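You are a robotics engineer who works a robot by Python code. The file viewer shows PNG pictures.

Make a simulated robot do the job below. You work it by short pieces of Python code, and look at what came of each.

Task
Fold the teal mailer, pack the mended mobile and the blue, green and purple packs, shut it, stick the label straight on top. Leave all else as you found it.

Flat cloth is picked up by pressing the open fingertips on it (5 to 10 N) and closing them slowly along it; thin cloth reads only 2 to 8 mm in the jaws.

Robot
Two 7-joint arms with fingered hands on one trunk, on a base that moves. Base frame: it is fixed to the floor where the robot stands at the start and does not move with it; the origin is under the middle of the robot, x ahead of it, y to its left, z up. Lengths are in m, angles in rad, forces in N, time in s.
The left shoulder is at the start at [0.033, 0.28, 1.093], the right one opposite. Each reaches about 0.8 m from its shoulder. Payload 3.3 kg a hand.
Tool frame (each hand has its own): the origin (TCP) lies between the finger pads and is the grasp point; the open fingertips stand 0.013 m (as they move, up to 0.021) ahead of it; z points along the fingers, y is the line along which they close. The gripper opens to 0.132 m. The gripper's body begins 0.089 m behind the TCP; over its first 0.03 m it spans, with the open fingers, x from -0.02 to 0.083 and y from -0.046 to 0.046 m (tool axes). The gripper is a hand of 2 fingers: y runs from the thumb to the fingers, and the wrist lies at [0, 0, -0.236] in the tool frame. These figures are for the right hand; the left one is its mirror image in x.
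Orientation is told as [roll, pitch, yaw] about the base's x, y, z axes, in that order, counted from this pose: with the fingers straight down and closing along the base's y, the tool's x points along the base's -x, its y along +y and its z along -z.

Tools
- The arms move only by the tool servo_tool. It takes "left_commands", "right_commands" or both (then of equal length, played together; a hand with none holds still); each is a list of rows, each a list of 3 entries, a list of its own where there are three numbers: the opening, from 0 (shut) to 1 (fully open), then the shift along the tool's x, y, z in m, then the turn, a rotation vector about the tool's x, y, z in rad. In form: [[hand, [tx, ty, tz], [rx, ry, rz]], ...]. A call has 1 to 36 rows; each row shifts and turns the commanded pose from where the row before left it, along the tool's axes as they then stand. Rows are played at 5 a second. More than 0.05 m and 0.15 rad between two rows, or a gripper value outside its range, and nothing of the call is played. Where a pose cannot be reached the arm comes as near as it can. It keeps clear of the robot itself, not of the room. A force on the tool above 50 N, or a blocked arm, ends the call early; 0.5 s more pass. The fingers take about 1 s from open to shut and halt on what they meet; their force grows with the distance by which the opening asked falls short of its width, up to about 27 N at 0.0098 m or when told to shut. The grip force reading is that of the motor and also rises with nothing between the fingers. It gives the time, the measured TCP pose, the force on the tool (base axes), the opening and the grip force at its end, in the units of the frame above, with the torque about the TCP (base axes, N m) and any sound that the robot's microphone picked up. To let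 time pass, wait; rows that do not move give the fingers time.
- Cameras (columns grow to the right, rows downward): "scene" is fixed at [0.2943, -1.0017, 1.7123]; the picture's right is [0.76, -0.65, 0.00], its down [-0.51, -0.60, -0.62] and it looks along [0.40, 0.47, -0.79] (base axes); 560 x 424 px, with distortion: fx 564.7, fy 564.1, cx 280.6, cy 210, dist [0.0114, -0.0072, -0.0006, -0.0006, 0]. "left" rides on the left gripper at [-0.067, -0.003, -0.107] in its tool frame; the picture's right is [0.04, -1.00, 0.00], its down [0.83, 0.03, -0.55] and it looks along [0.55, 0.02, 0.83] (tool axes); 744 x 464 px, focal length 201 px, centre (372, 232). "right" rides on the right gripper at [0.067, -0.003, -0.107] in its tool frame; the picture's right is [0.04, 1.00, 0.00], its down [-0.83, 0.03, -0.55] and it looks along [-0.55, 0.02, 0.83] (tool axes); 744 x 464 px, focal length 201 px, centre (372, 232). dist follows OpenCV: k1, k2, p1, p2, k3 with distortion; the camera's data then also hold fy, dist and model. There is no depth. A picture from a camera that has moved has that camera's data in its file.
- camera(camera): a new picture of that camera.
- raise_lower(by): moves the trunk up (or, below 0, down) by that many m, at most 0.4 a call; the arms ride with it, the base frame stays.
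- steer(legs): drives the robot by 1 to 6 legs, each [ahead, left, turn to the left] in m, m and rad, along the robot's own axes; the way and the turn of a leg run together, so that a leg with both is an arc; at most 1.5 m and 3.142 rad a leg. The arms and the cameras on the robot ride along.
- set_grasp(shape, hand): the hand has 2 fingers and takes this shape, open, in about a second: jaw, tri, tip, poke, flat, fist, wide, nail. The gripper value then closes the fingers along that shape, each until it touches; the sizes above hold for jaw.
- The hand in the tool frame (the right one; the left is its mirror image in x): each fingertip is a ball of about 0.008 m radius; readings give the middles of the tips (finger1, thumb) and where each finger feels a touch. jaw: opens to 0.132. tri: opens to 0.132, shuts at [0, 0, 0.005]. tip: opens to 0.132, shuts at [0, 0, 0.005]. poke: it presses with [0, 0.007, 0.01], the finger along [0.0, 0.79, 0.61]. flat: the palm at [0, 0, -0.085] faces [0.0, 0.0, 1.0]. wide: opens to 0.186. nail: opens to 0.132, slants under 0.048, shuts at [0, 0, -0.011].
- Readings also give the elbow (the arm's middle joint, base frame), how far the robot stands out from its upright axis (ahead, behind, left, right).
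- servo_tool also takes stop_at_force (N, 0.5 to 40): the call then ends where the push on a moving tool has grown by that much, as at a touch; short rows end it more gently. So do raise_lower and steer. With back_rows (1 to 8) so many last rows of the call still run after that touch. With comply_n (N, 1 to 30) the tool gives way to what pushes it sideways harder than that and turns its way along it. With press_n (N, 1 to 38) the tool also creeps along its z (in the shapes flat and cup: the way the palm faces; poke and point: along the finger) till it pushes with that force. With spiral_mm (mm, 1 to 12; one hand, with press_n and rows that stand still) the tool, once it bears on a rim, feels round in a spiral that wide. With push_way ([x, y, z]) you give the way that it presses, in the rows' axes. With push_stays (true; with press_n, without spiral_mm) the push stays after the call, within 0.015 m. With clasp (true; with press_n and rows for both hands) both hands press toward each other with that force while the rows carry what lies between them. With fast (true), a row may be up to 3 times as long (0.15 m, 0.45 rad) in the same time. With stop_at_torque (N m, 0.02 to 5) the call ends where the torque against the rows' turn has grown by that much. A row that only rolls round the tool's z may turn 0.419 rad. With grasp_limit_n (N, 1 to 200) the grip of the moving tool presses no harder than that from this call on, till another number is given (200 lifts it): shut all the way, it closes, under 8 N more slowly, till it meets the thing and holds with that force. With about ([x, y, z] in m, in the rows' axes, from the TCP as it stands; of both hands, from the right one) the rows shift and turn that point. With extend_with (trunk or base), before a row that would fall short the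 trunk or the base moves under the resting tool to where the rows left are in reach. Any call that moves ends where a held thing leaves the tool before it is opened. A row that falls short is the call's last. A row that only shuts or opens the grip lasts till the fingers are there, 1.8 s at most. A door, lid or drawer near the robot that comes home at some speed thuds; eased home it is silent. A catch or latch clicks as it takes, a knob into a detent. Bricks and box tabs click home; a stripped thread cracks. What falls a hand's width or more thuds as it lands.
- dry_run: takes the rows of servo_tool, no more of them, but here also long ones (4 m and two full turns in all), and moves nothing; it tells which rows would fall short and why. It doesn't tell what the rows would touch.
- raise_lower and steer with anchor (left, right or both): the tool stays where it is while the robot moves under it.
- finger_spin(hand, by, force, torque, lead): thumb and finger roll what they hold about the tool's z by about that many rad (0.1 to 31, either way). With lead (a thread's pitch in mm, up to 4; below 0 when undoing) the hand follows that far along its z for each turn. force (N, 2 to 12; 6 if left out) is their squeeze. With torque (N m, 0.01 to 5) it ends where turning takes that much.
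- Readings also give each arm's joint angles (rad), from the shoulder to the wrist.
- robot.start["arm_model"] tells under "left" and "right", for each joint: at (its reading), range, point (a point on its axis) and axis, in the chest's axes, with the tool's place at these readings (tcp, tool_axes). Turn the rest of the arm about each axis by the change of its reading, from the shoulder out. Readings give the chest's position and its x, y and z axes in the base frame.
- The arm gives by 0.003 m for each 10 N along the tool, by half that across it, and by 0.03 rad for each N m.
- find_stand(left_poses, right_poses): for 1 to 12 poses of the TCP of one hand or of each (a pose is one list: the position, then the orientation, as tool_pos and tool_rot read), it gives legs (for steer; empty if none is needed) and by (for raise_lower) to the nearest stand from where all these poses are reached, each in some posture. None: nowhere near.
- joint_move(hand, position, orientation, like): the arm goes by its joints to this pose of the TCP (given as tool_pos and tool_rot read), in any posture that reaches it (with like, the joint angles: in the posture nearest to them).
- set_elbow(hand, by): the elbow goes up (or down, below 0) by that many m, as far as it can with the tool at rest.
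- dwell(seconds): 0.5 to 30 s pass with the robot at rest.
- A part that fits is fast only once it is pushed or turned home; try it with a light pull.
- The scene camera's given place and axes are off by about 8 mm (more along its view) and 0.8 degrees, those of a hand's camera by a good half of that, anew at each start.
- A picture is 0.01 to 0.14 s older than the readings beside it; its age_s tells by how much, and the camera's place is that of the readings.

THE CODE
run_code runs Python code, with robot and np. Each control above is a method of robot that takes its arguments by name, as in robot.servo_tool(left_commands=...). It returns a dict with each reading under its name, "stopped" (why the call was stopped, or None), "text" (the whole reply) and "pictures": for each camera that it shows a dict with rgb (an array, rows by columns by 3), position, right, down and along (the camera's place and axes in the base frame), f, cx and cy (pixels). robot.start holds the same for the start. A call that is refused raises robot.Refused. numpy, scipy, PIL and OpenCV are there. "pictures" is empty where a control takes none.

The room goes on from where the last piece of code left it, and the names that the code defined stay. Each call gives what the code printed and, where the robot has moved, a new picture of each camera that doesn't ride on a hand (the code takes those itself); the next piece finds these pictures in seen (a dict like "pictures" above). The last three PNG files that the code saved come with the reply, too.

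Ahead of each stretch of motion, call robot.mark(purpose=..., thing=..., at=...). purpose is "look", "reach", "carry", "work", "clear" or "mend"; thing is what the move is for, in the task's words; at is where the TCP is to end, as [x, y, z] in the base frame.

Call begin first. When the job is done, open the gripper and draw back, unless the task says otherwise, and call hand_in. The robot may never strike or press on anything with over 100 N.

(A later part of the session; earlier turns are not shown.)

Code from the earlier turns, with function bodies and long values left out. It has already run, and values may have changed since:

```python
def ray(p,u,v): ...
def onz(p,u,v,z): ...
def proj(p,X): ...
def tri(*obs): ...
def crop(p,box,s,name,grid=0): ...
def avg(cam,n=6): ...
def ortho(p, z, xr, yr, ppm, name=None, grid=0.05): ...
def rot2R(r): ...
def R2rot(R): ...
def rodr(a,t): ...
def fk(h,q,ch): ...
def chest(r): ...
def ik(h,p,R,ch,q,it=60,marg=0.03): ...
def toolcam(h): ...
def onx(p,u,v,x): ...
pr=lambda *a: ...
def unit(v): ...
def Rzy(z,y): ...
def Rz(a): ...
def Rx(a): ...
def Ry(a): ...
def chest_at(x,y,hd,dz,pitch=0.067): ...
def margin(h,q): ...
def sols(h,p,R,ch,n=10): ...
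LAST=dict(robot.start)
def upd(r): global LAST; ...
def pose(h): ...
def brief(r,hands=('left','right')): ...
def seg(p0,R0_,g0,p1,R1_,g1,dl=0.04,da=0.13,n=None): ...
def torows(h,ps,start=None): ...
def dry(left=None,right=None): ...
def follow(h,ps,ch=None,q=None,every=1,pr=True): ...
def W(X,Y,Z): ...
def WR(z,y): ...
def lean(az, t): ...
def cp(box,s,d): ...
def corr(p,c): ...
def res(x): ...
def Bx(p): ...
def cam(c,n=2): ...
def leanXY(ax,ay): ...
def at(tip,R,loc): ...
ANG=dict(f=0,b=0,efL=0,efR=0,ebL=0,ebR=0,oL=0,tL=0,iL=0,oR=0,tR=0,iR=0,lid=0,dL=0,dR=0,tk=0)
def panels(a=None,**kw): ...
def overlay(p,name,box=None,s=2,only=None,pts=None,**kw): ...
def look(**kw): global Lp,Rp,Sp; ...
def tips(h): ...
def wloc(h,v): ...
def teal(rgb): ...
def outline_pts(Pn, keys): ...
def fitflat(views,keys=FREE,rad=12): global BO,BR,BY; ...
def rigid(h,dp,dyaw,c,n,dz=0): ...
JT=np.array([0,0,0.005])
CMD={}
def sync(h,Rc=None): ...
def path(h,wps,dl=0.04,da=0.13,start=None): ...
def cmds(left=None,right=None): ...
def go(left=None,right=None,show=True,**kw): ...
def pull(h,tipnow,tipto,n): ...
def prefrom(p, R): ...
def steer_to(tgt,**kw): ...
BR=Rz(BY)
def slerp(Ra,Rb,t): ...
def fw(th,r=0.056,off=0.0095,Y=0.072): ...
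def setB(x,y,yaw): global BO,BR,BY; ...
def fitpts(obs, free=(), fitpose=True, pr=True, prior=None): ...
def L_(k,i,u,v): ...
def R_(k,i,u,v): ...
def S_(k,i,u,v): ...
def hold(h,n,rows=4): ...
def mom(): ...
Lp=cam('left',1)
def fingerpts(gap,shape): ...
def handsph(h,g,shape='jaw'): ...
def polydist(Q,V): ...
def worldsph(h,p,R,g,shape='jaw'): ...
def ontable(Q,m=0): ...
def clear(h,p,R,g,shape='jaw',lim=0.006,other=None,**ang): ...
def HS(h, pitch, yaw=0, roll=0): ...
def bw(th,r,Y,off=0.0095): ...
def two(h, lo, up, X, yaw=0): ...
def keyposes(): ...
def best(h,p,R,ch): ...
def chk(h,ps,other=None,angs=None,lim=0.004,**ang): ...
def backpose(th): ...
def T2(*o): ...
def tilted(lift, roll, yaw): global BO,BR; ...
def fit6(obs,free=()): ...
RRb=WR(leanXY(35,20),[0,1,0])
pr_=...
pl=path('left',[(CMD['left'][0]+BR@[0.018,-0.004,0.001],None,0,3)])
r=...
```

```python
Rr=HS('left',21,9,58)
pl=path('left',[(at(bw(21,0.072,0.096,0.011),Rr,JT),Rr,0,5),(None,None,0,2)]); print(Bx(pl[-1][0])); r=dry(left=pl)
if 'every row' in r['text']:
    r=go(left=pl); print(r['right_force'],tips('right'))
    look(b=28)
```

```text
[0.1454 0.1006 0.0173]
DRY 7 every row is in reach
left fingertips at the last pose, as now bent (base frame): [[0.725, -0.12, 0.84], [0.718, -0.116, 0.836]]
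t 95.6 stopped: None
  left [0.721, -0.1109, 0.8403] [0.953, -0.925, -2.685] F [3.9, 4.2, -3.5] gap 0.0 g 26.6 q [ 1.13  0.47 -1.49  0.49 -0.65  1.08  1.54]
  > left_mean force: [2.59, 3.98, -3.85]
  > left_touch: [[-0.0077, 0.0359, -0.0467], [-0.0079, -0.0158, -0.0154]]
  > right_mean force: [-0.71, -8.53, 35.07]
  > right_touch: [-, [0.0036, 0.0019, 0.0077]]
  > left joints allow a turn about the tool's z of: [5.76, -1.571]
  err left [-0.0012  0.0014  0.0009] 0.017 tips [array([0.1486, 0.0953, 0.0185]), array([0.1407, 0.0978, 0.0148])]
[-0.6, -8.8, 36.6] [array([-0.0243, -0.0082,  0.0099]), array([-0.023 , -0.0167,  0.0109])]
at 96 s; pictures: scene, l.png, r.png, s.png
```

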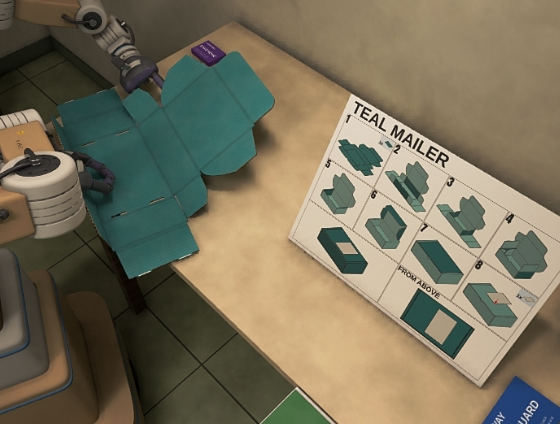

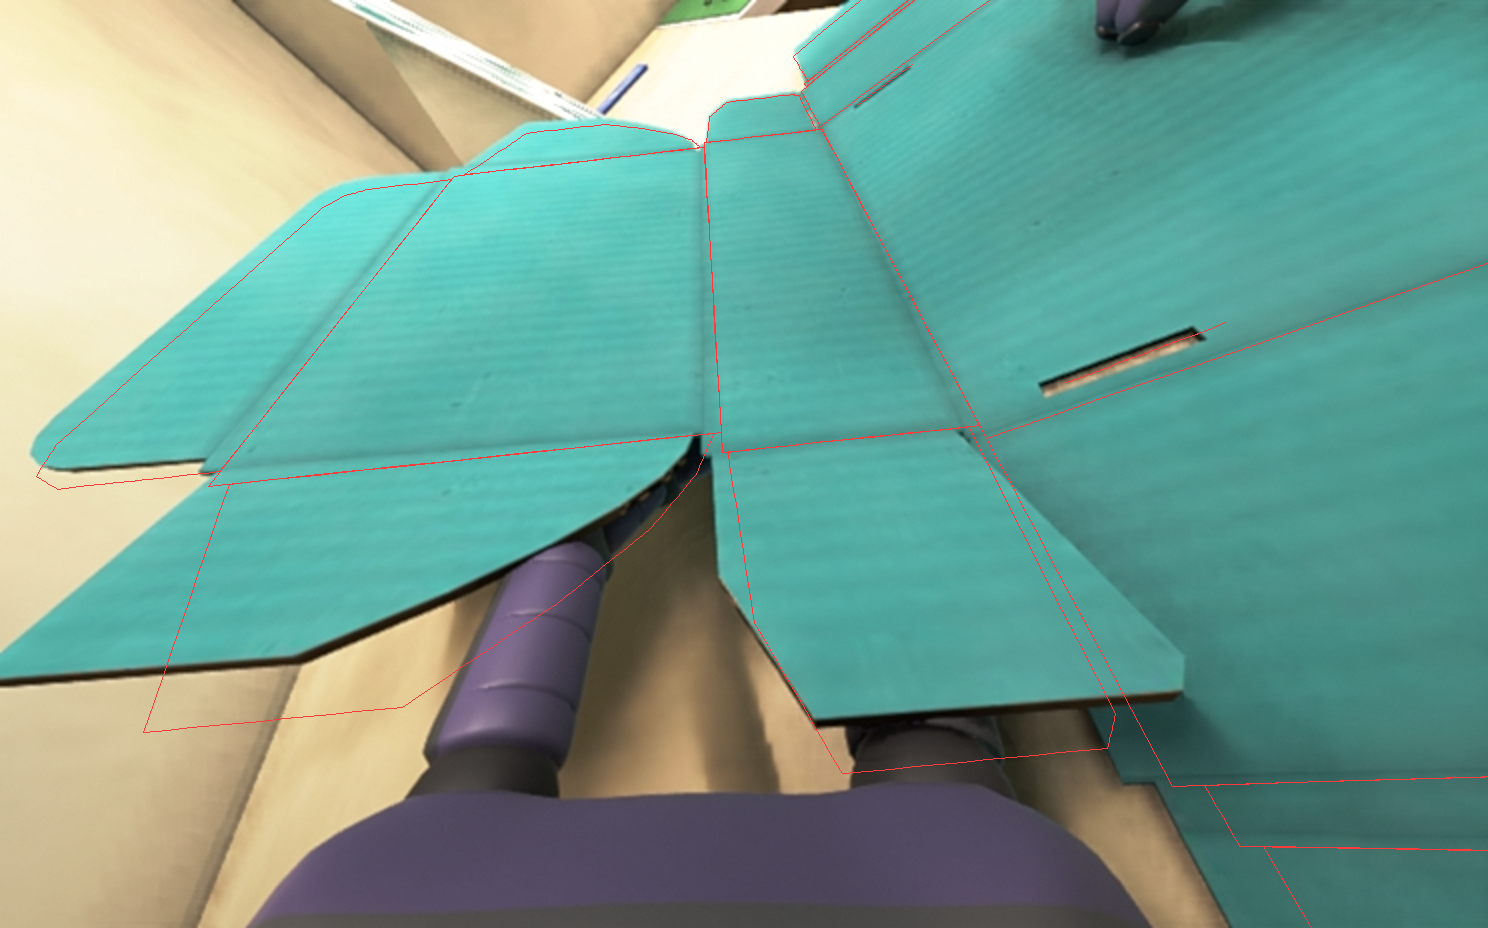

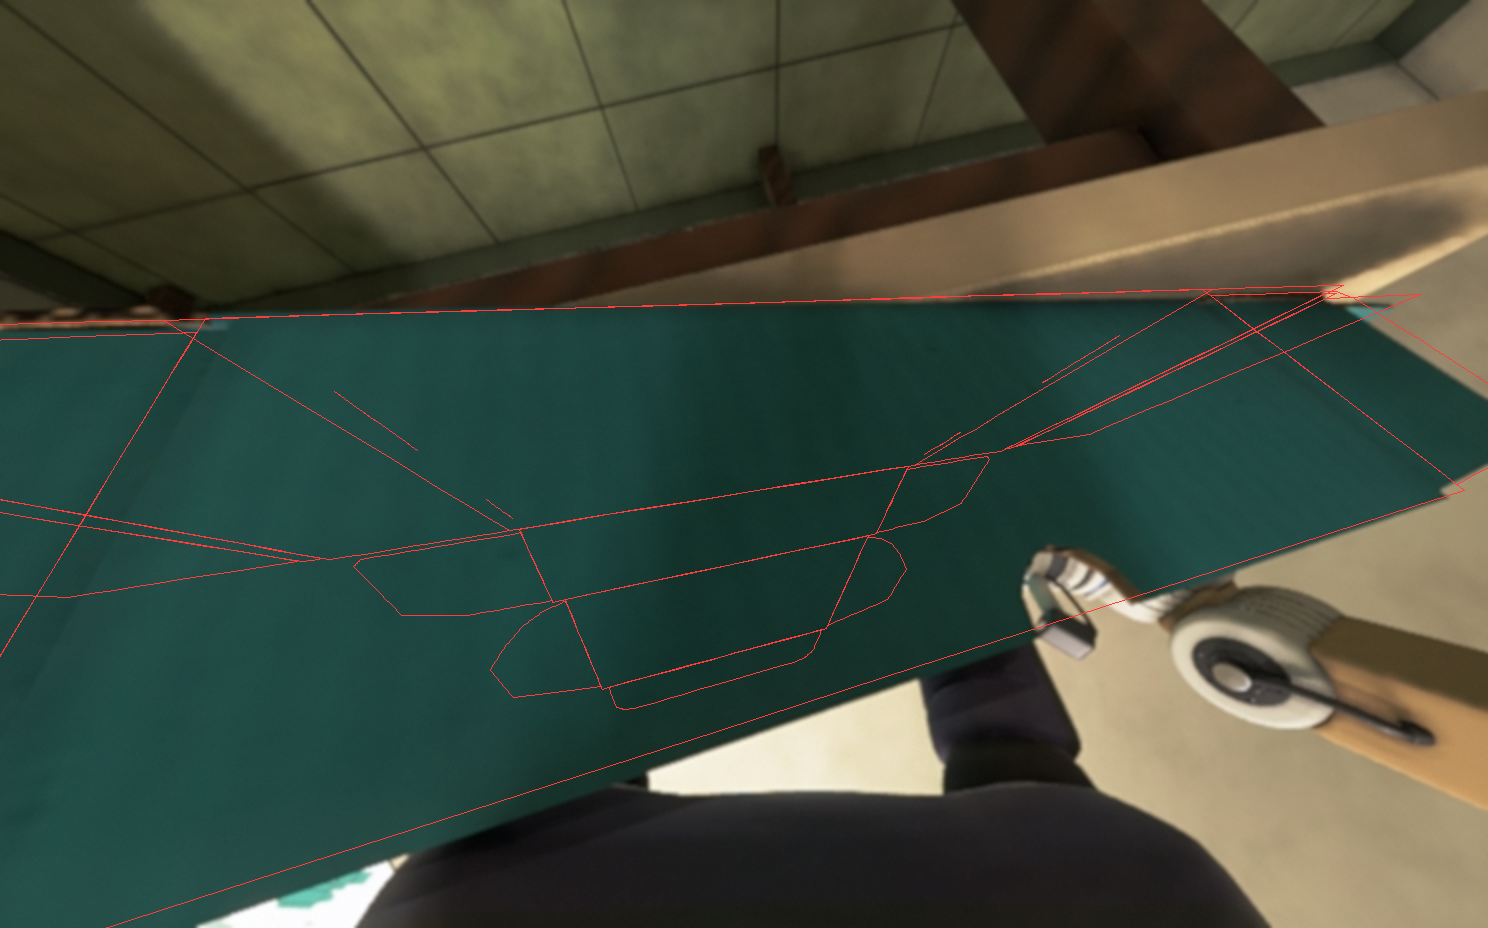

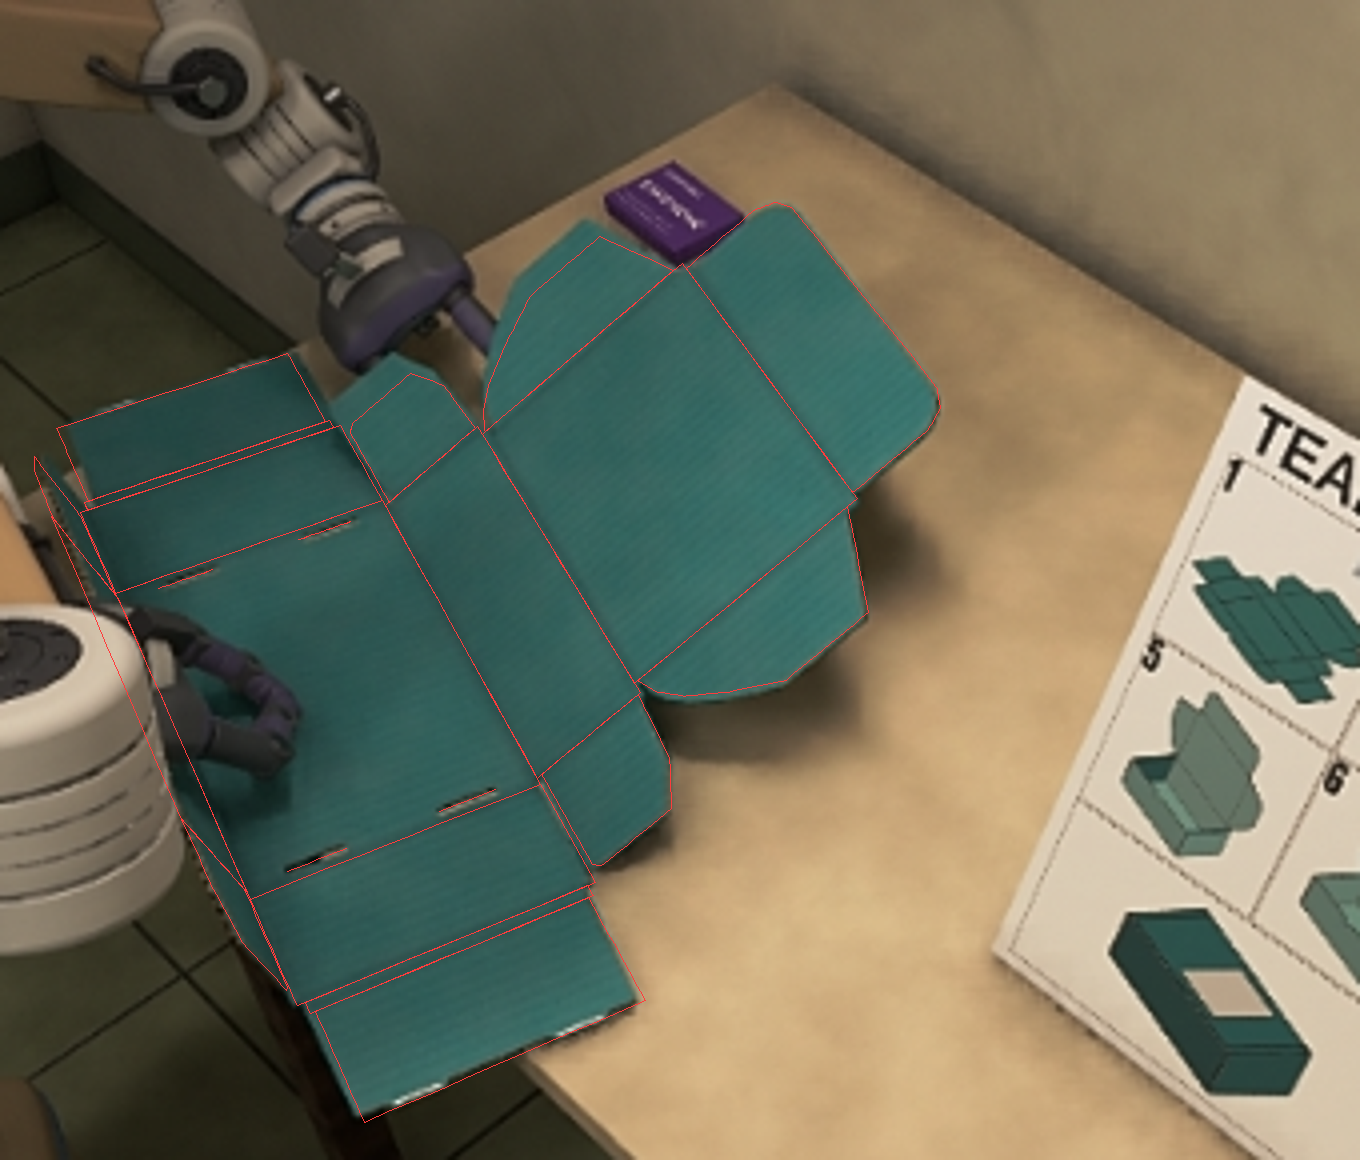

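```python
ANG.update(b=28,ebL=20,dL=20)
fitpts([S_('sL-1','c',187,578),S_('sL1','c',329,527),S_('sR-1','c',316,858),S_('sR1','c',466,802),L_('sL1','c',1122,361),L_('sR1','c',882,86),L_('b',2,702,455),L_('b',3,706,143),S_('iR',2,638,1000),S_('iR',3,358,1116),L_('lid',2,202,473)],free=['b'])
hp_tip=np.mean(tips('right'),0); print(hp_tip)
for ax,ay in [(35,20),(42,20),(46,20),(35,35),(38,38),(42,30),(40,35)]:
    R=WR(leanXY(ax,ay),[0,1,0]); p=at(W(*hp_tip),R,JT); q,e=ik('right',p,R,chest(LAST),LAST['right_joint angles'])
    print(ax,ay,clear('right',p,R,0,b=142,lim=0.012),q.round(2),round(e,3),(chest(LAST)[1].T@(p-0.236*R[:,2]-chest(LAST)[0])).round(2))
```

```text
pose [ 0.5616 -0.1809 -0.2205] {'b': 28.7} res [ 1.2 -0.8  0.6  0.2  0.  -0.1  0.4 -0.5 -0.3  1.1  1.1 -0.2  4.  -1.5 -1.1 -1.4  0.6  0.8 -0.2  1.2 -0.1  1.2]
[-0.0254 -0.014   0.0104]
35 20 base:Ttip0 f:palm3 lid:wrist-18 tk:wrist-36 table:Ttip3 [ 1.44 -0.09 -1.85  1.73 -1.05 -0.82  1.5 ] 0.0 [ 0.26 -0.02 -0.16]
42 20 base:Ttip0 f:Tprox-4 lid:wrist-1 tk:wrist-20 table:Ttip3 [ 1.41 -0.15 -1.9   1.74 -1.12 -0.99  1.59] 0.0 [ 0.23 -0.01 -0.18]
46 20 base:Ttip0 f:Tprox-9 lid:wrist9 tk:wrist-6 table:Ttip4 [ 1.37 -0.19 -1.92  1.73 -1.19 -1.09  1.65] 0.0 [ 0.22 -0.01 -0.19]
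35 35 base:Ttip-1 f:palm-3 efR:palm6 lid:wrist-21 dR:wrist-14 tk:wrist-29 table:Ttip2 [ 1.43  0.15 -1.98  1.86 -0.47 -0.76  1.05] 0.0 [ 0.27 -0.07 -0.18]
38 38 base:Ttip-1 f:palm-7 efR:palm1 lid:wrist-13 dR:wrist-10 tk:wrist-19 table:Ttip2 [ 1.43  0.16 -2.06  1.88 -0.3  -0.8   0.94] 0.0 [ 0.27 -0.07 -0.19]
42 30 base:Ttip-0 f:palm-10 efR:palm11 lid:wrist-4 dR:wrist10 tk:wrist-20 table:Ttip3 [ 1.44  0.01 -2.01  1.85 -0.65 -0.98  1.24] 0.0 [ 0.24 -0.04 -0.19]
40 35 base:Ttip-1 f:palm-10 efR:palm4 lid:wrist-9 dR:wrist-2 tk:wrist-18 table:Ttip3 [ 1.44  0.1  -2.05  1.88 -0.4  -0.89  1.04] 0.0 [ 0.26 -0.06 -0.19]
at 96 s; pictures: none, as the robot has not moved
```

```python
def backpose(th):
    I=lambda v: float(np.interp(th,[21,45,70,95,140],v))
    R=HS('left',I([21,26,32,38,42]),I([9,2,-4,-8,-10]),I([58,42,22,0,0]))
    return at(bw(th,I([0.072,0.064,0.059,0.056,0.056]),I([0.096,0.097,0.098,0.098,0.098]),I([0.011,0.011,0.01,0.01,0.012])),R,JT),R,0
pl=path('left',[backpose(th)+(1,) for th in np.arange(27,106,6)])
RRb2=WR(leanXY(47,20),[0,1,0]); tipc=CMD['right'][0]+CMD['right'][1]@JT
pr_=path('right',[(at(tipc+[0.001,0,0.003],RRb2,JT),RRb2,0,12)])
r=dry(left=pl,right=pr_)
if 'every row' in r['text']:
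    robot.mark(purpose='work',thing='teal mailer',at=backpose(140)[0].tolist())
    r=go(left=pl,right=pr_); hold('right',28,3); print(LAST['left_mean force'],LAST.get('left_touch'))
    look(b=105)
```

```text
DRY 14 every row is in reach
left fingertips at the last pose, as now bent (base frame): [[0.65, -0.104, 0.882], [0.653, -0.097, 0.876]]
right fingertips at the last pose, as now bent (base frame): [[0.535, -0.182, 0.822], [0.532, -0.191, 0.823]]
t 98.8 stopped: None
  left [0.6535, -0.0982, 0.8853] [0.892, 0.01, 2.767] F [8.3, -3.4, 0.2] gap 0.0 g 27.5 q [ 1.55  0.67 -1.97  1.17 -0.56  0.87  0.77]
  right [0.5309, -0.1909, 0.836] [0.259, -0.833, -0.234] F [-9.3, -7.0, 34.8] gap 0.0003 g 27.2 q [ 1.32 -0.18 -1.89  1.73 -1.21 -1.17  1.63]
  > left joints allow a turn about the tool's z of: [4.189, -2.793]
  > right joints allow a turn about the tool's z of: [4.363, -0.524]
  err left [ 0.0002 -0.0011  0.0033] 0.012 tips [array([0.0699, 0.093 , 0.0627]), array([0.0712, 0.1001, 0.0572])]
  err right [-0.0004 -0.      0.0084] 0.017 tips [array([-0.0265, -0.0076,  0.0116]), array([-0.0259, -0.0161,  0.0131])]
t 99.5 stopped: None
  right [0.5309, -0.1907, 0.8361] [0.255, -0.831, -0.23] F [-7.8, -5.5, 27.7] gap 0.0003 g 27.2 q [ 1.32 -0.18 -1.89  1.73 -1.23 -1.17  1.64]
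  > left_mean force: [7.87, -2.99, 0.49]
  > right_mean force: [-8.28, -5.98, 29.86]
  > right joints allow a turn about the tool's z of: [4.363, -0.524]
[array([-0.0266, -0.0074,  0.0117]), array([-0.0261, -0.0176,  0.0132])]
[7.87, -2.99, 0.49] [[-0.0077, 0.0359, -0.0467], [-0.0079, -0.0158, -0.0154]]
at 100 s; pictures: scene, l.png, r.png, s.png
```

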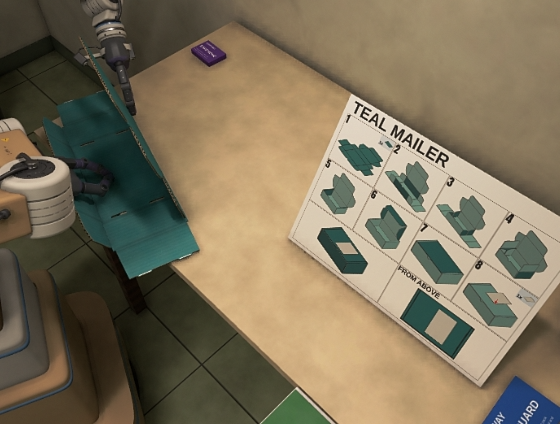

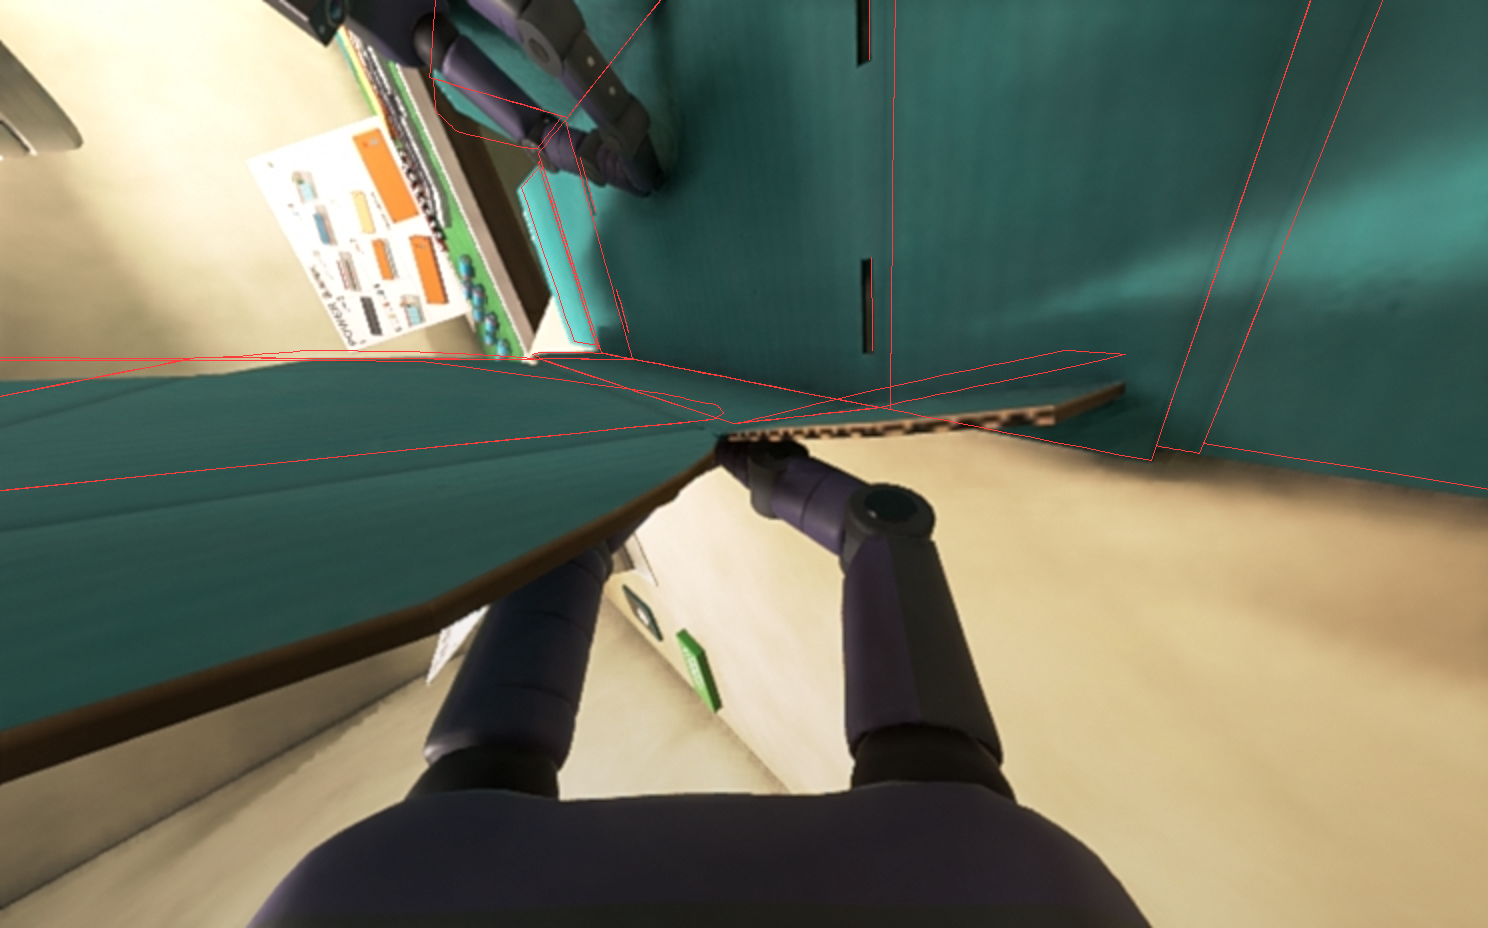

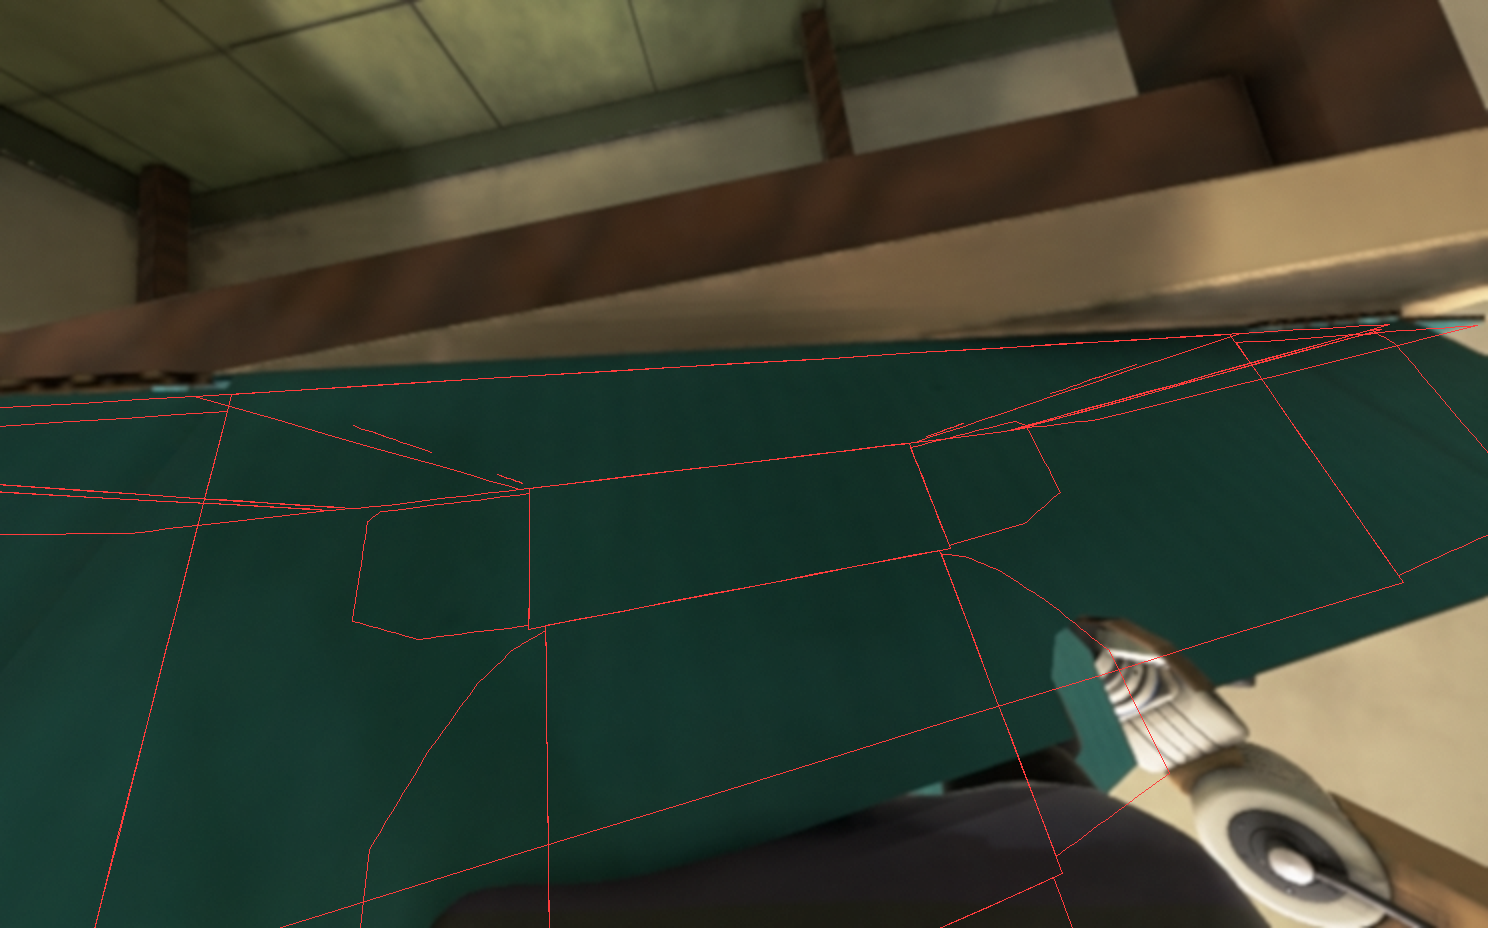

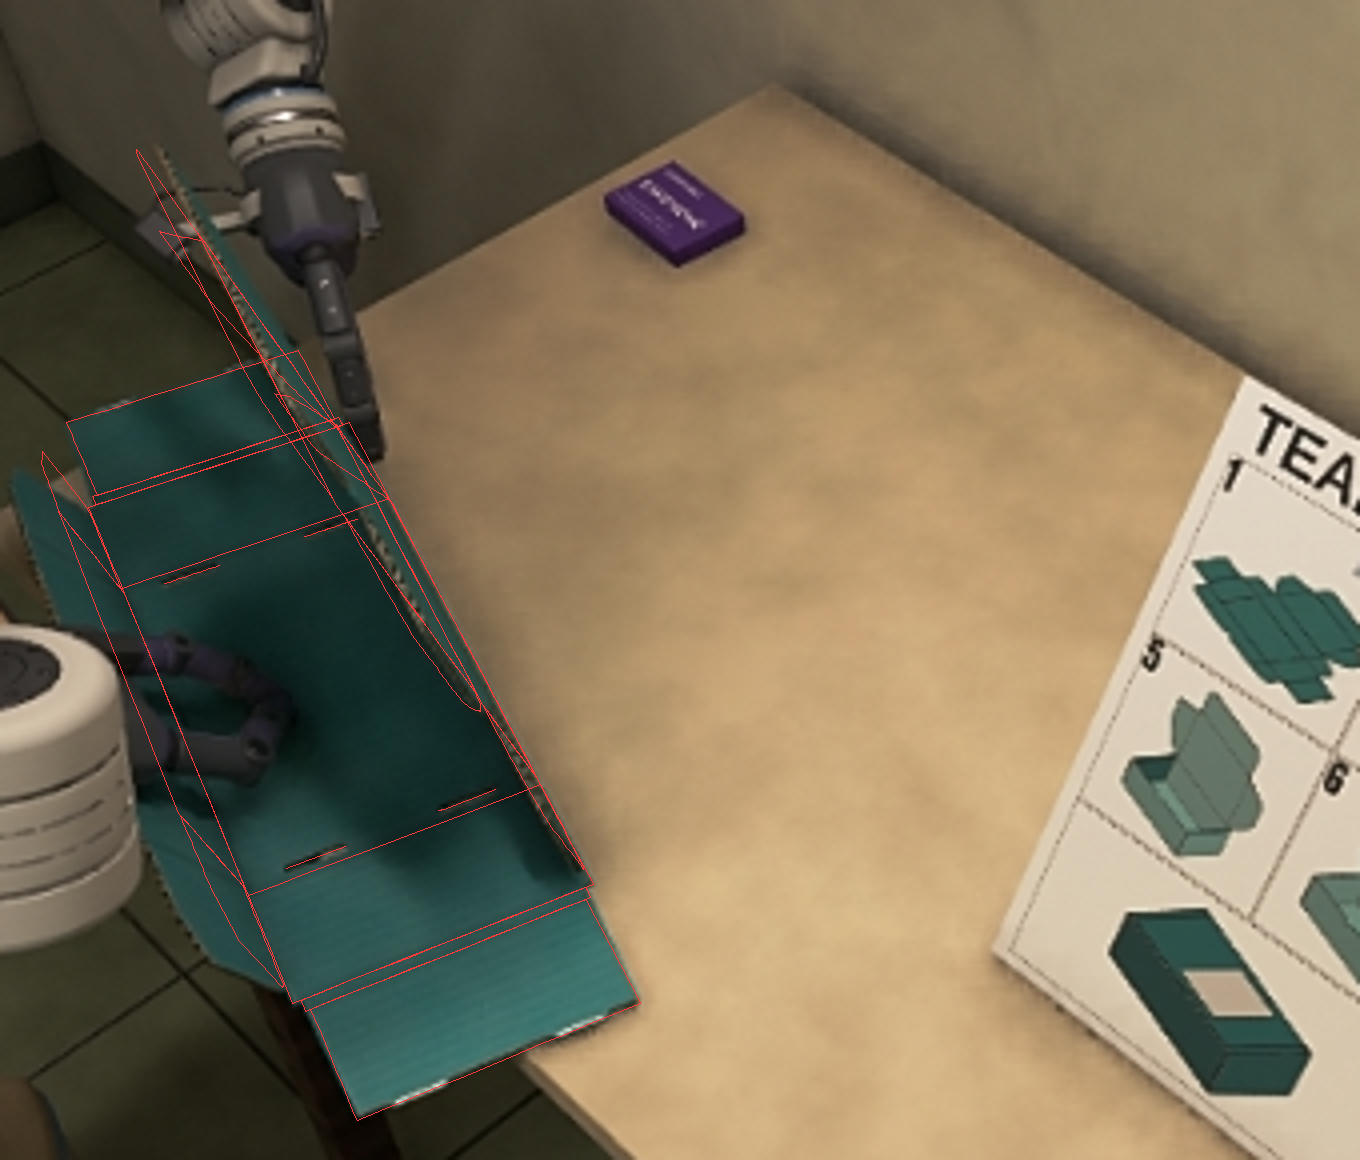

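```python
ANG.update(b=102,ebL=14,dL=8,f=62)
fitpts([S_('sL-1','c',187,578),S_('sR-1','c',316,858),S_('sR1','c',466,802),L_('sL1','c',866,306),S_('iR',2,638,1000),S_('iR',3,358,1116),L_('oL',1,888,407),L_('oL',2,1150,458),L_('b',2,722,437),L_('b',3,537,362),L_('ebL',3,1053,411),L_('ebL',2,1124,384),S_('tk',4,160,149),L_('dL',4,432,604),S_('efL',3,20,469)],free=['b','ebL','dL','f'])
print(panels()['ebL'].round(4))
overlay(Lp,'l.png',box=(340,150,620,270),s=6,only=['ebL','b','oL'])
```

```text
pose [ 0.5607 -0.1816 -0.2193] {'b': 101.5, 'ebL': 13.8, 'dL': 8.5, 'f': 62.0} res [ 0.9 -0.4 -0.2  0.3  0.2 -0.1  2.  -1.2  0.5  1.2 -0.3  1.7  0.2 -0.1 -1.  -0.8  4.3 -1.1  1.3  0.9  1.2 -0.4 -0.8  0.5  2.4 -2.4 13.6 -0.3 -0.3 -0.4]
[[ 0.0744  0.112   0.0029]
 [ 0.0592  0.1751 -0.0002]
 [ 0.0574  0.1795  0.0036]
 [ 0.0485  0.1795  0.0472]
 [ 0.052   0.1547  0.0606]
 [ 0.0616  0.112   0.0657]]
at 100 s; pictures: l.png
```

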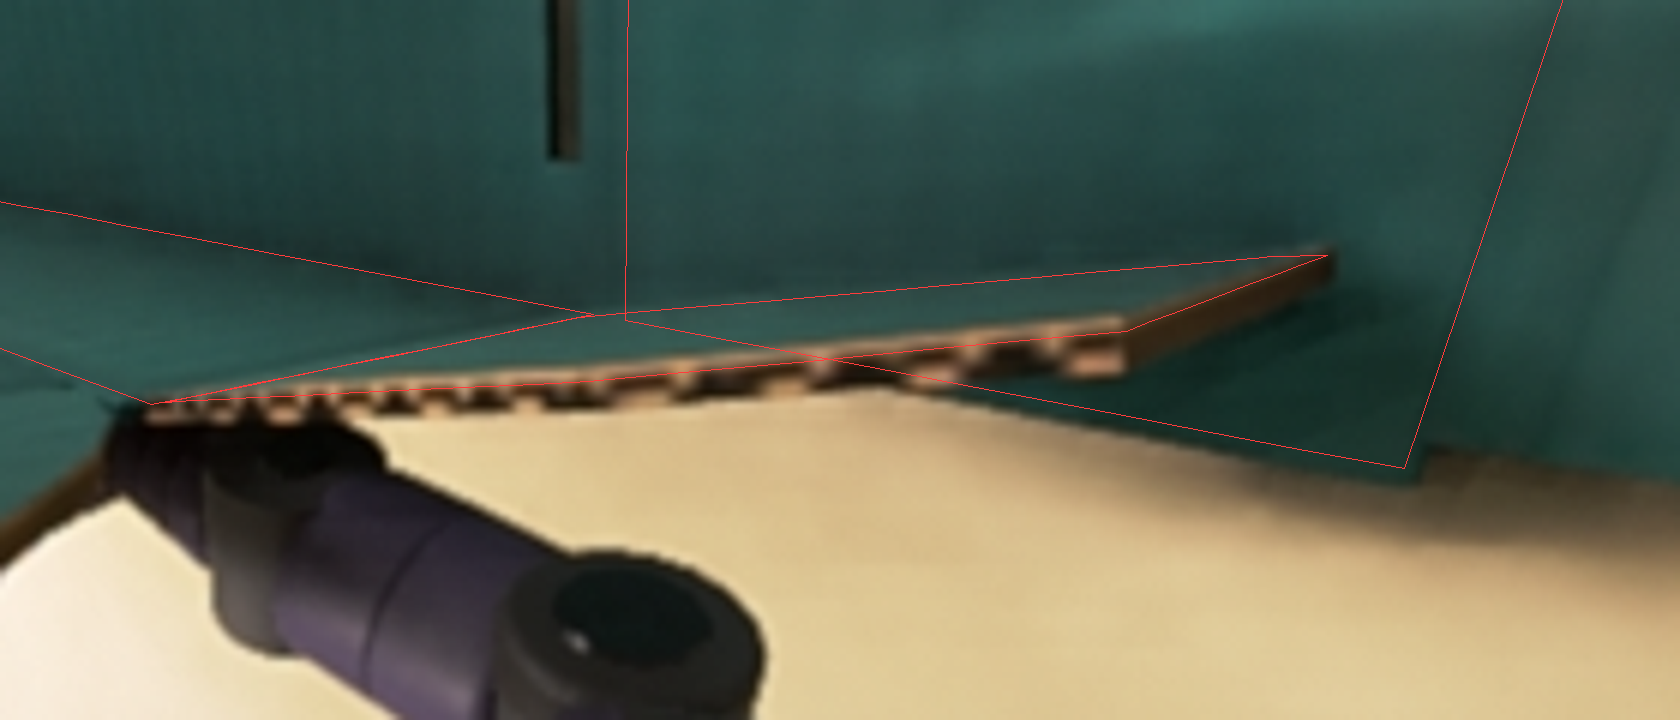

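```python
look()
brief(LAST)
```

```text
t 99.5 stopped: None
  left [0.6533, -0.098, 0.8852] [0.894, 0.011, 2.766] F [7.4, -2.1, -0.2] gap 0.0 g 26.7 q [ 1.55  0.67 -1.97  1.18 -0.56  0.87  0.77]
  right [0.5309, -0.1907, 0.8361] [0.255, -0.831, -0.23] F [-7.8, -5.5, 27.7] gap 0.0003 g 27.2 q [ 1.32 -0.18 -1.89  1.73 -1.23 -1.17  1.64]
  > left_mean force: [7.87, -2.99, 0.49]
  > right_mean force: [-8.28, -5.98, 29.86]
  > right joints allow a turn about the tool's z of: [4.363, -0.524]
at 100 s; pictures: l.png, r.png, s.png
```

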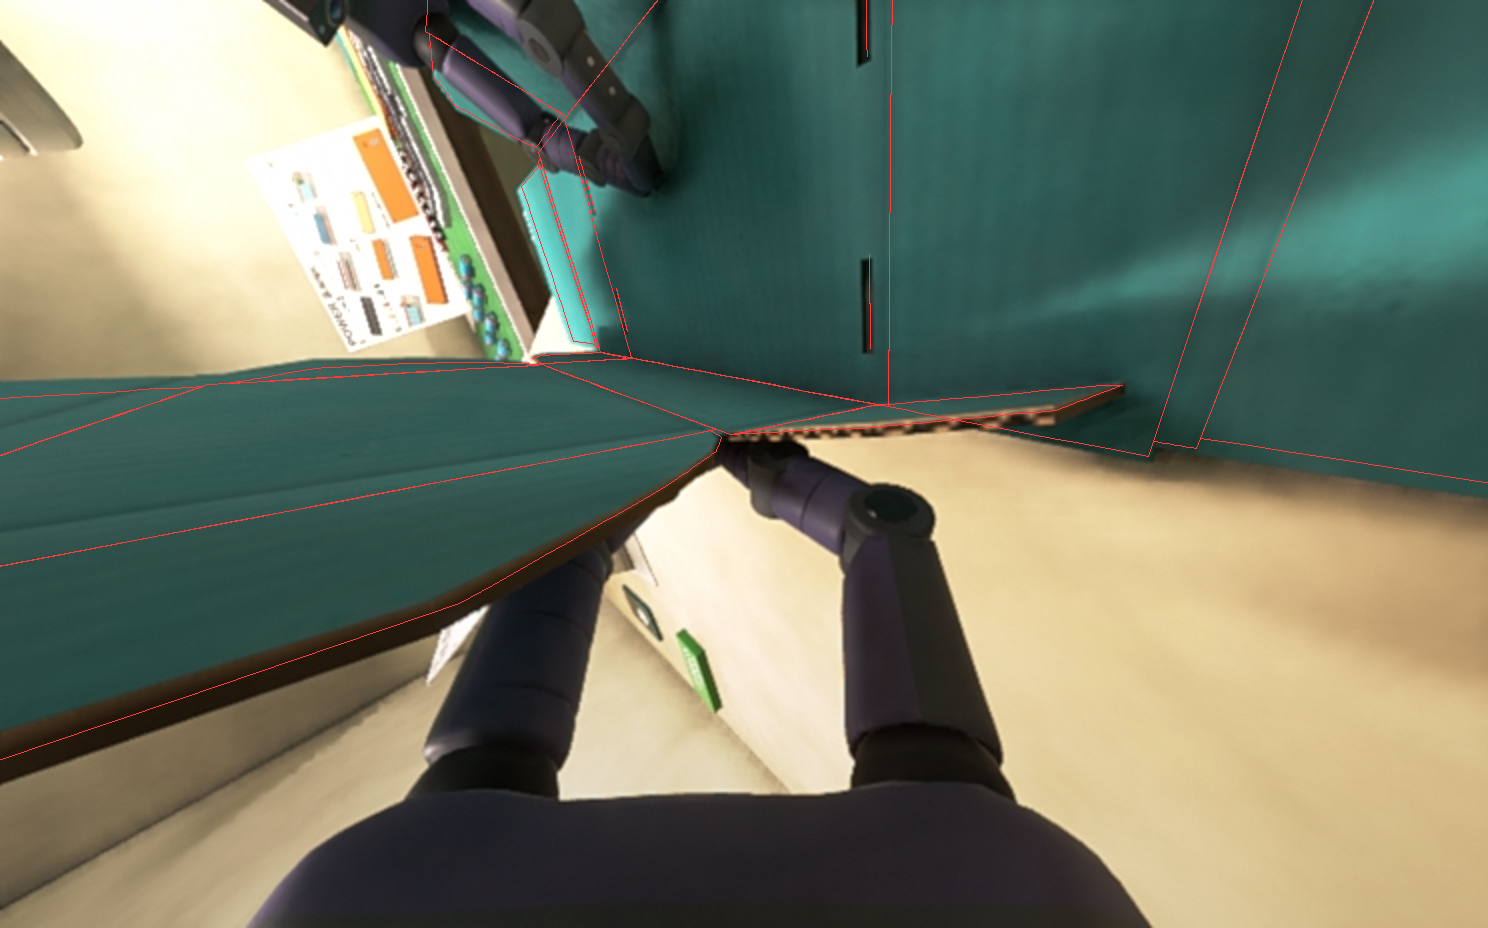

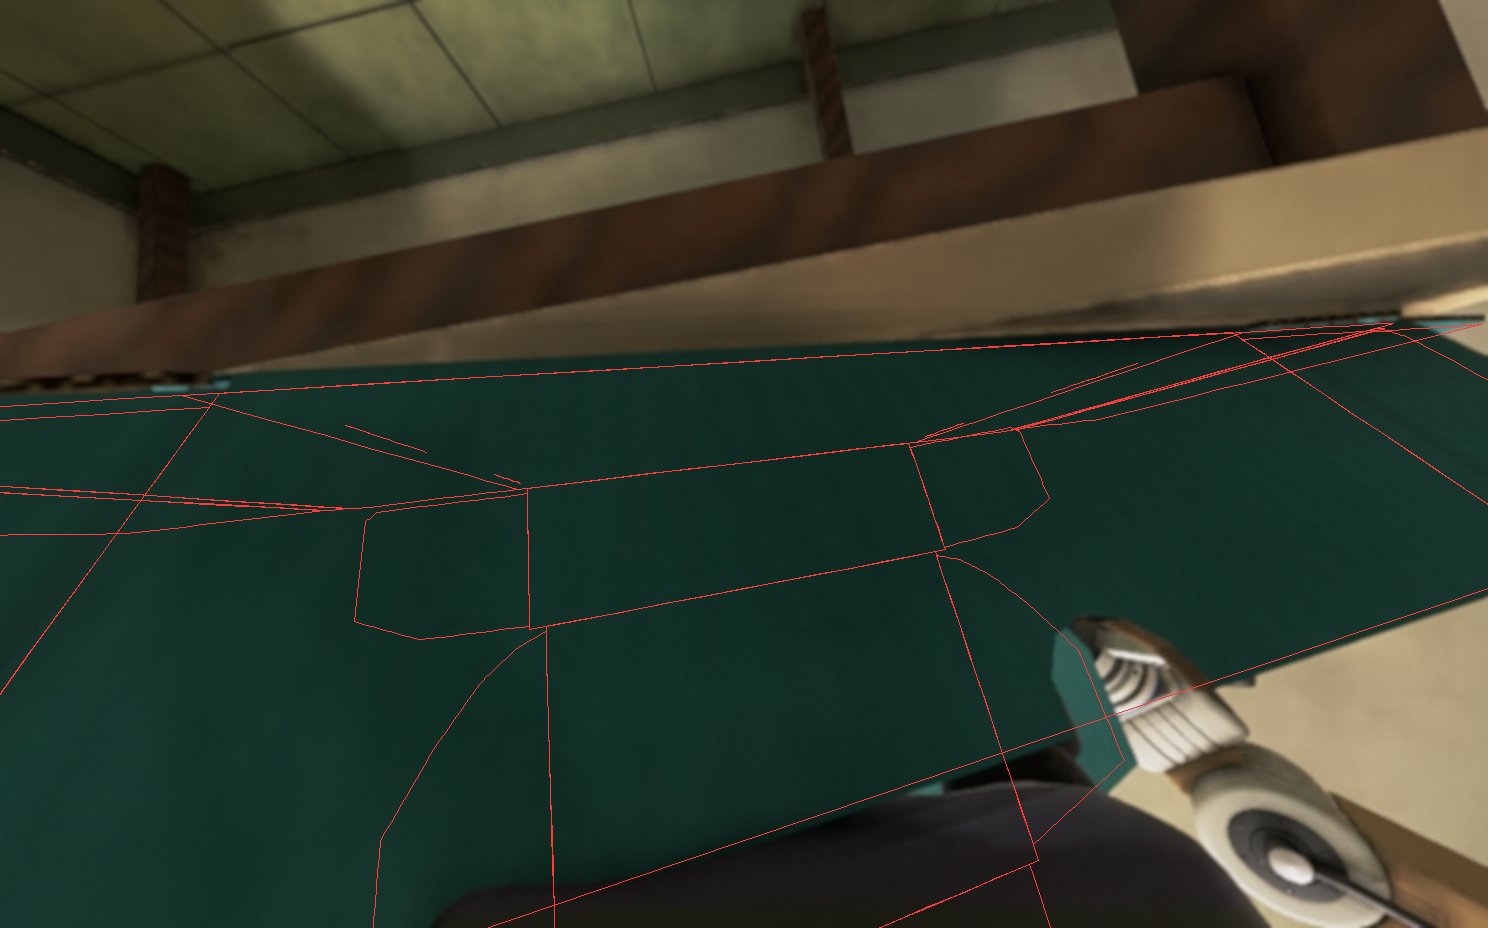

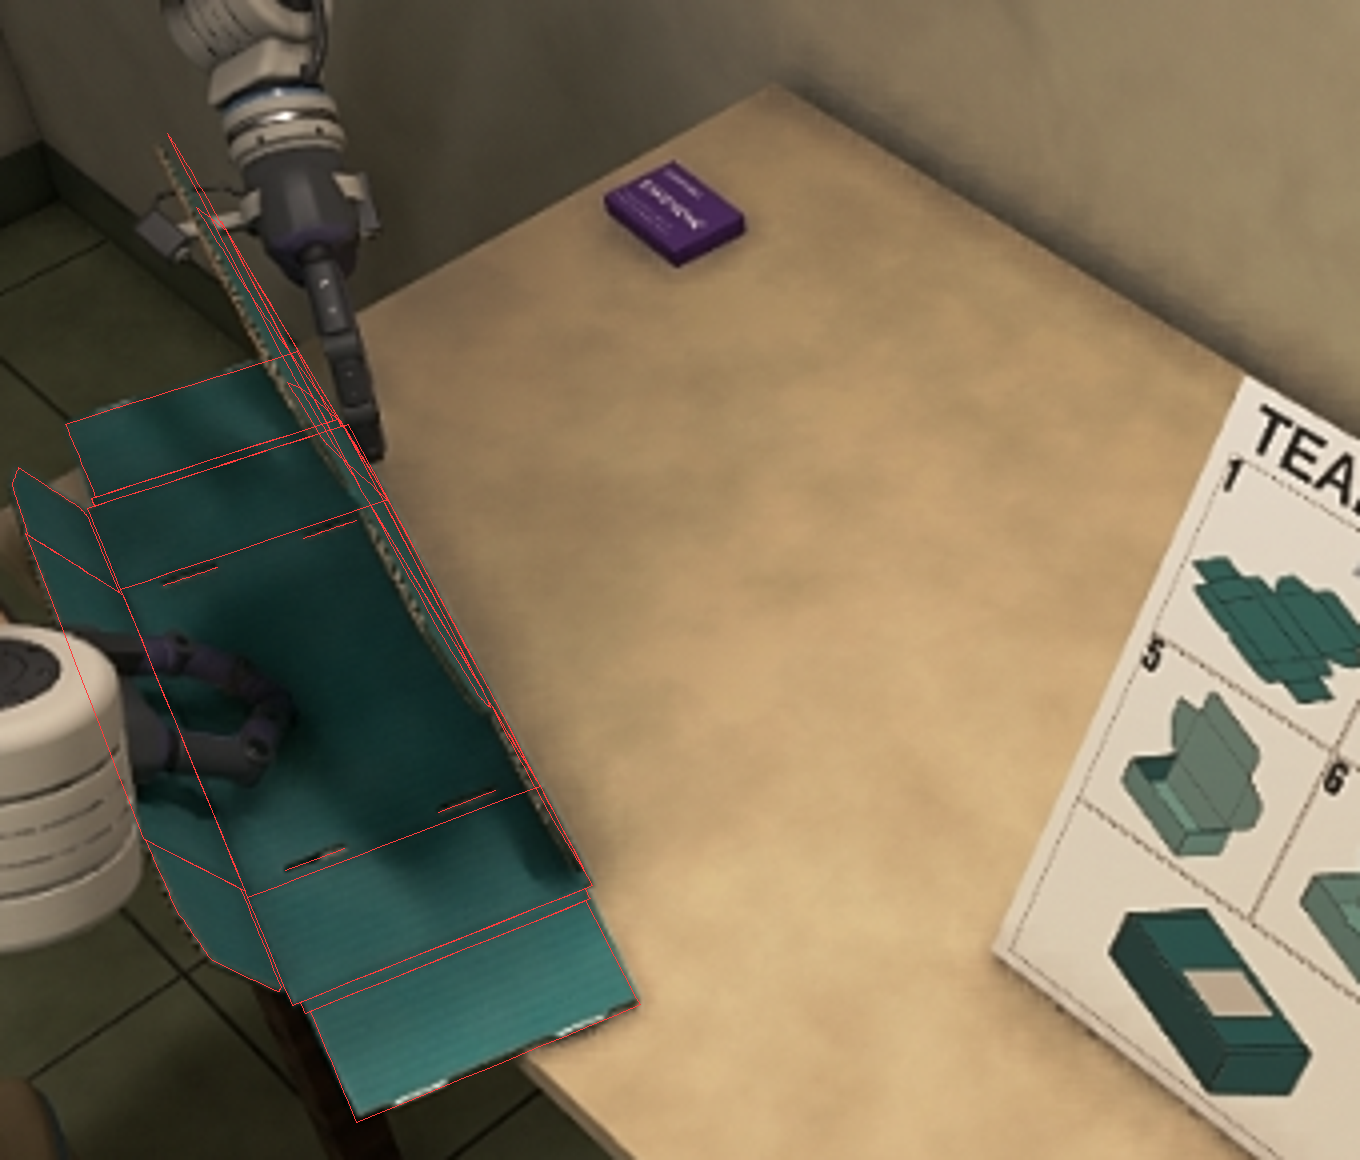

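```python
ps=[backpose(t) for t in np.arange(108,142,3)]
angs=[dict(b=t-3,ebL=max(2,13.8-(t-105)*0.4)) for t in np.arange(108,142,3)]
chk('left',ps,other=[(*CMD['right'],0)],angs=angs)
for a_ in angs[-4:]: print(a_, clear('right',*CMD['right'],0,lim=0.012,**a_))
follow('left',ps,every=3)
dry(left=ps);
```

```text
left 0 b:Ttip-2 ebL:Tdist-1 lid:Fdist1
   left 1 b:Ttip-2 ebL:Tdist-1 lid:Fdist1
   left 2 b:Ttip-2 ebL:Tdist-1 lid:Fdist2
   left 3 b:Ttip-2 ebL:Tdist-1 lid:Fdist3
   left 4 b:Ttip-2 ebL:Tdist-1 lid:Ftip3
   left 5 b:Ttip-2 ebL:Tdist-1 lid:Ftip4
   left 6 b:Ttip-2 ebL:Tdist-1
   left 7 b:Ttip-2 ebL:Tdist-1
   left 8 b:Ttip-2 ebL:Tdist-1
   left 9 b:Ttip-2 ebL:Tdist-1
   left 10 b:Ttip-2 ebL:Tdist-1
   left 11 b:Ttip-3 ebL:Tdist-1
{'b': np.int64(129), 'ebL': np.float64(3.0)} base:Ttip-9 f:palm-10 table:Ttip-6
{'b': np.int64(132), 'ebL': 2} base:Ttip-9 f:palm-10 table:Ttip-6
{'b': np.int64(135), 'ebL': 2} base:Ttip-9 f:palm-10 table:Ttip-6
{'b': np.int64(138), 'ebL': 2} base:Ttip-9 f:palm-10 table:Ttip-6
0 [ 1.54  0.66 -1.97  1.17 -0.57  0.87  0.78] e 0.0001 m 0.59 elb [0.54 0.21 1.17]
3 [ 1.55  0.69 -1.97  1.22 -0.58  0.83  0.78] e 0.0001 m 0.59 elb [0.53 0.21 1.17]
6 [ 1.55  0.7  -1.97  1.27 -0.58  0.79  0.78] e 0.0001 m 0.59 elb [0.53 0.22 1.17]
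9 [ 1.55  0.72 -1.98  1.31 -0.59  0.76  0.78] e 0.0 m 0.59 elb [0.53 0.22 1.17]
11 [ 1.55  0.72 -1.98  1.34 -0.59  0.74  0.78] e 0.0 m 0.59 elb [0.53 0.22 1.17]
DRY 12 every row is in reach
left fingertips at the last pose, as now bent (base frame): [[0.618, -0.098, 0.87], [0.621, -0.091, 0.864]]
at 100 s; pictures: scene
```

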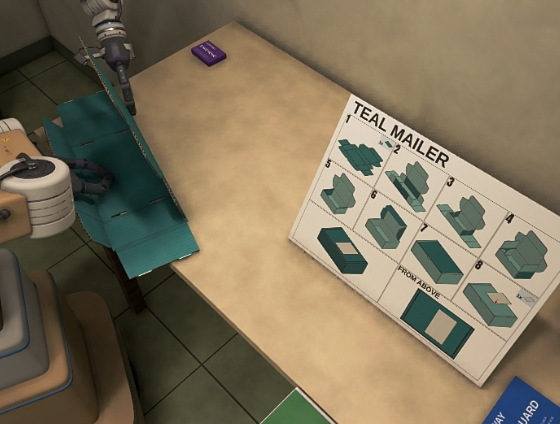

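```python
robot.mark(purpose='work',thing='teal mailer back wall',at=ps[-1][0].round(3).tolist())
hold('right',35,rows=2)
r=go(left=ps[:6],stop_at_force=7)
brief(r,('right',)); print(tips('right'))
look(b=119,ebL=10)
```

```text
t 100.2 stopped: None
  right [0.5309, -0.1907, 0.836] [0.256, -0.834, -0.232] F [-7.9, -7.8, 35.7] gap 0.0003 g 27.0 q [ 1.32 -0.18 -1.89  1.73 -1.22 -1.17  1.63]
  > left_mean force: [7.67, -2.78, -0.23]
  > right_mean force: [-8.34, -6.8, 32.71]
  > right_touch: [-, [0.0024, 0.0008, 0.0074]]
  > right joints allow a turn about the tool's z of: [4.363, -0.524]
[array([-0.0258, -0.0066,  0.0116]), array([-0.025 , -0.0151,  0.0128])]
t 102.0 stopped: stopped in row 6 (left hand): the force on the tool changed by as much as was asked; the commanded pose now lies on the row's line, as far along as the tool got
  left [0.6459, -0.0973, 0.8856] [0.87, 0.014, 2.758] F [7.6, -2.4, 0.5] gap 0.0 g 27.1 q [ 1.56  0.7  -1.97  1.24 -0.58  0.82  0.77]
  > left joints allow a turn about the tool's z of: [4.189, -2.793]
  > stopped in row 6 (left hand): the force on the tool changed by as much as was asked; the commanded pose now lies on the row's line, as far along as the tool got
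  err left [ 0.0099 -0.0031  0.0072] 0.015 tips [array([0.0632, 0.0931, 0.0628]), array([0.0646, 0.1013, 0.0593])]
t 102.0 stopped: stopped in row 6 (left hand): the force on the tool changed by as much as was asked; the commanded pose now lies on the row's line, as far along as the tool got
  right [0.5314, -0.1907, 0.8348] [0.252, -0.833, -0.228] F [-7.6, -6.7, 33.3] gap 0.0003 g 27.4 q [ 1.32 -0.19 -1.88  1.72 -1.24 -1.17  1.64]
  > left joints allow a turn about the tool's z of: [4.189, -2.793]
  > stopped in row 6 (left hand): the force on the tool changed by as much as was asked; the commanded pose now lies on the row's line, as far along as the tool got
[array([-0.0253, -0.0065,  0.0104]), array([-0.0253, -0.0169,  0.0112])]
at 102 s; pictures: scene, l.png, r.png, s.png
```

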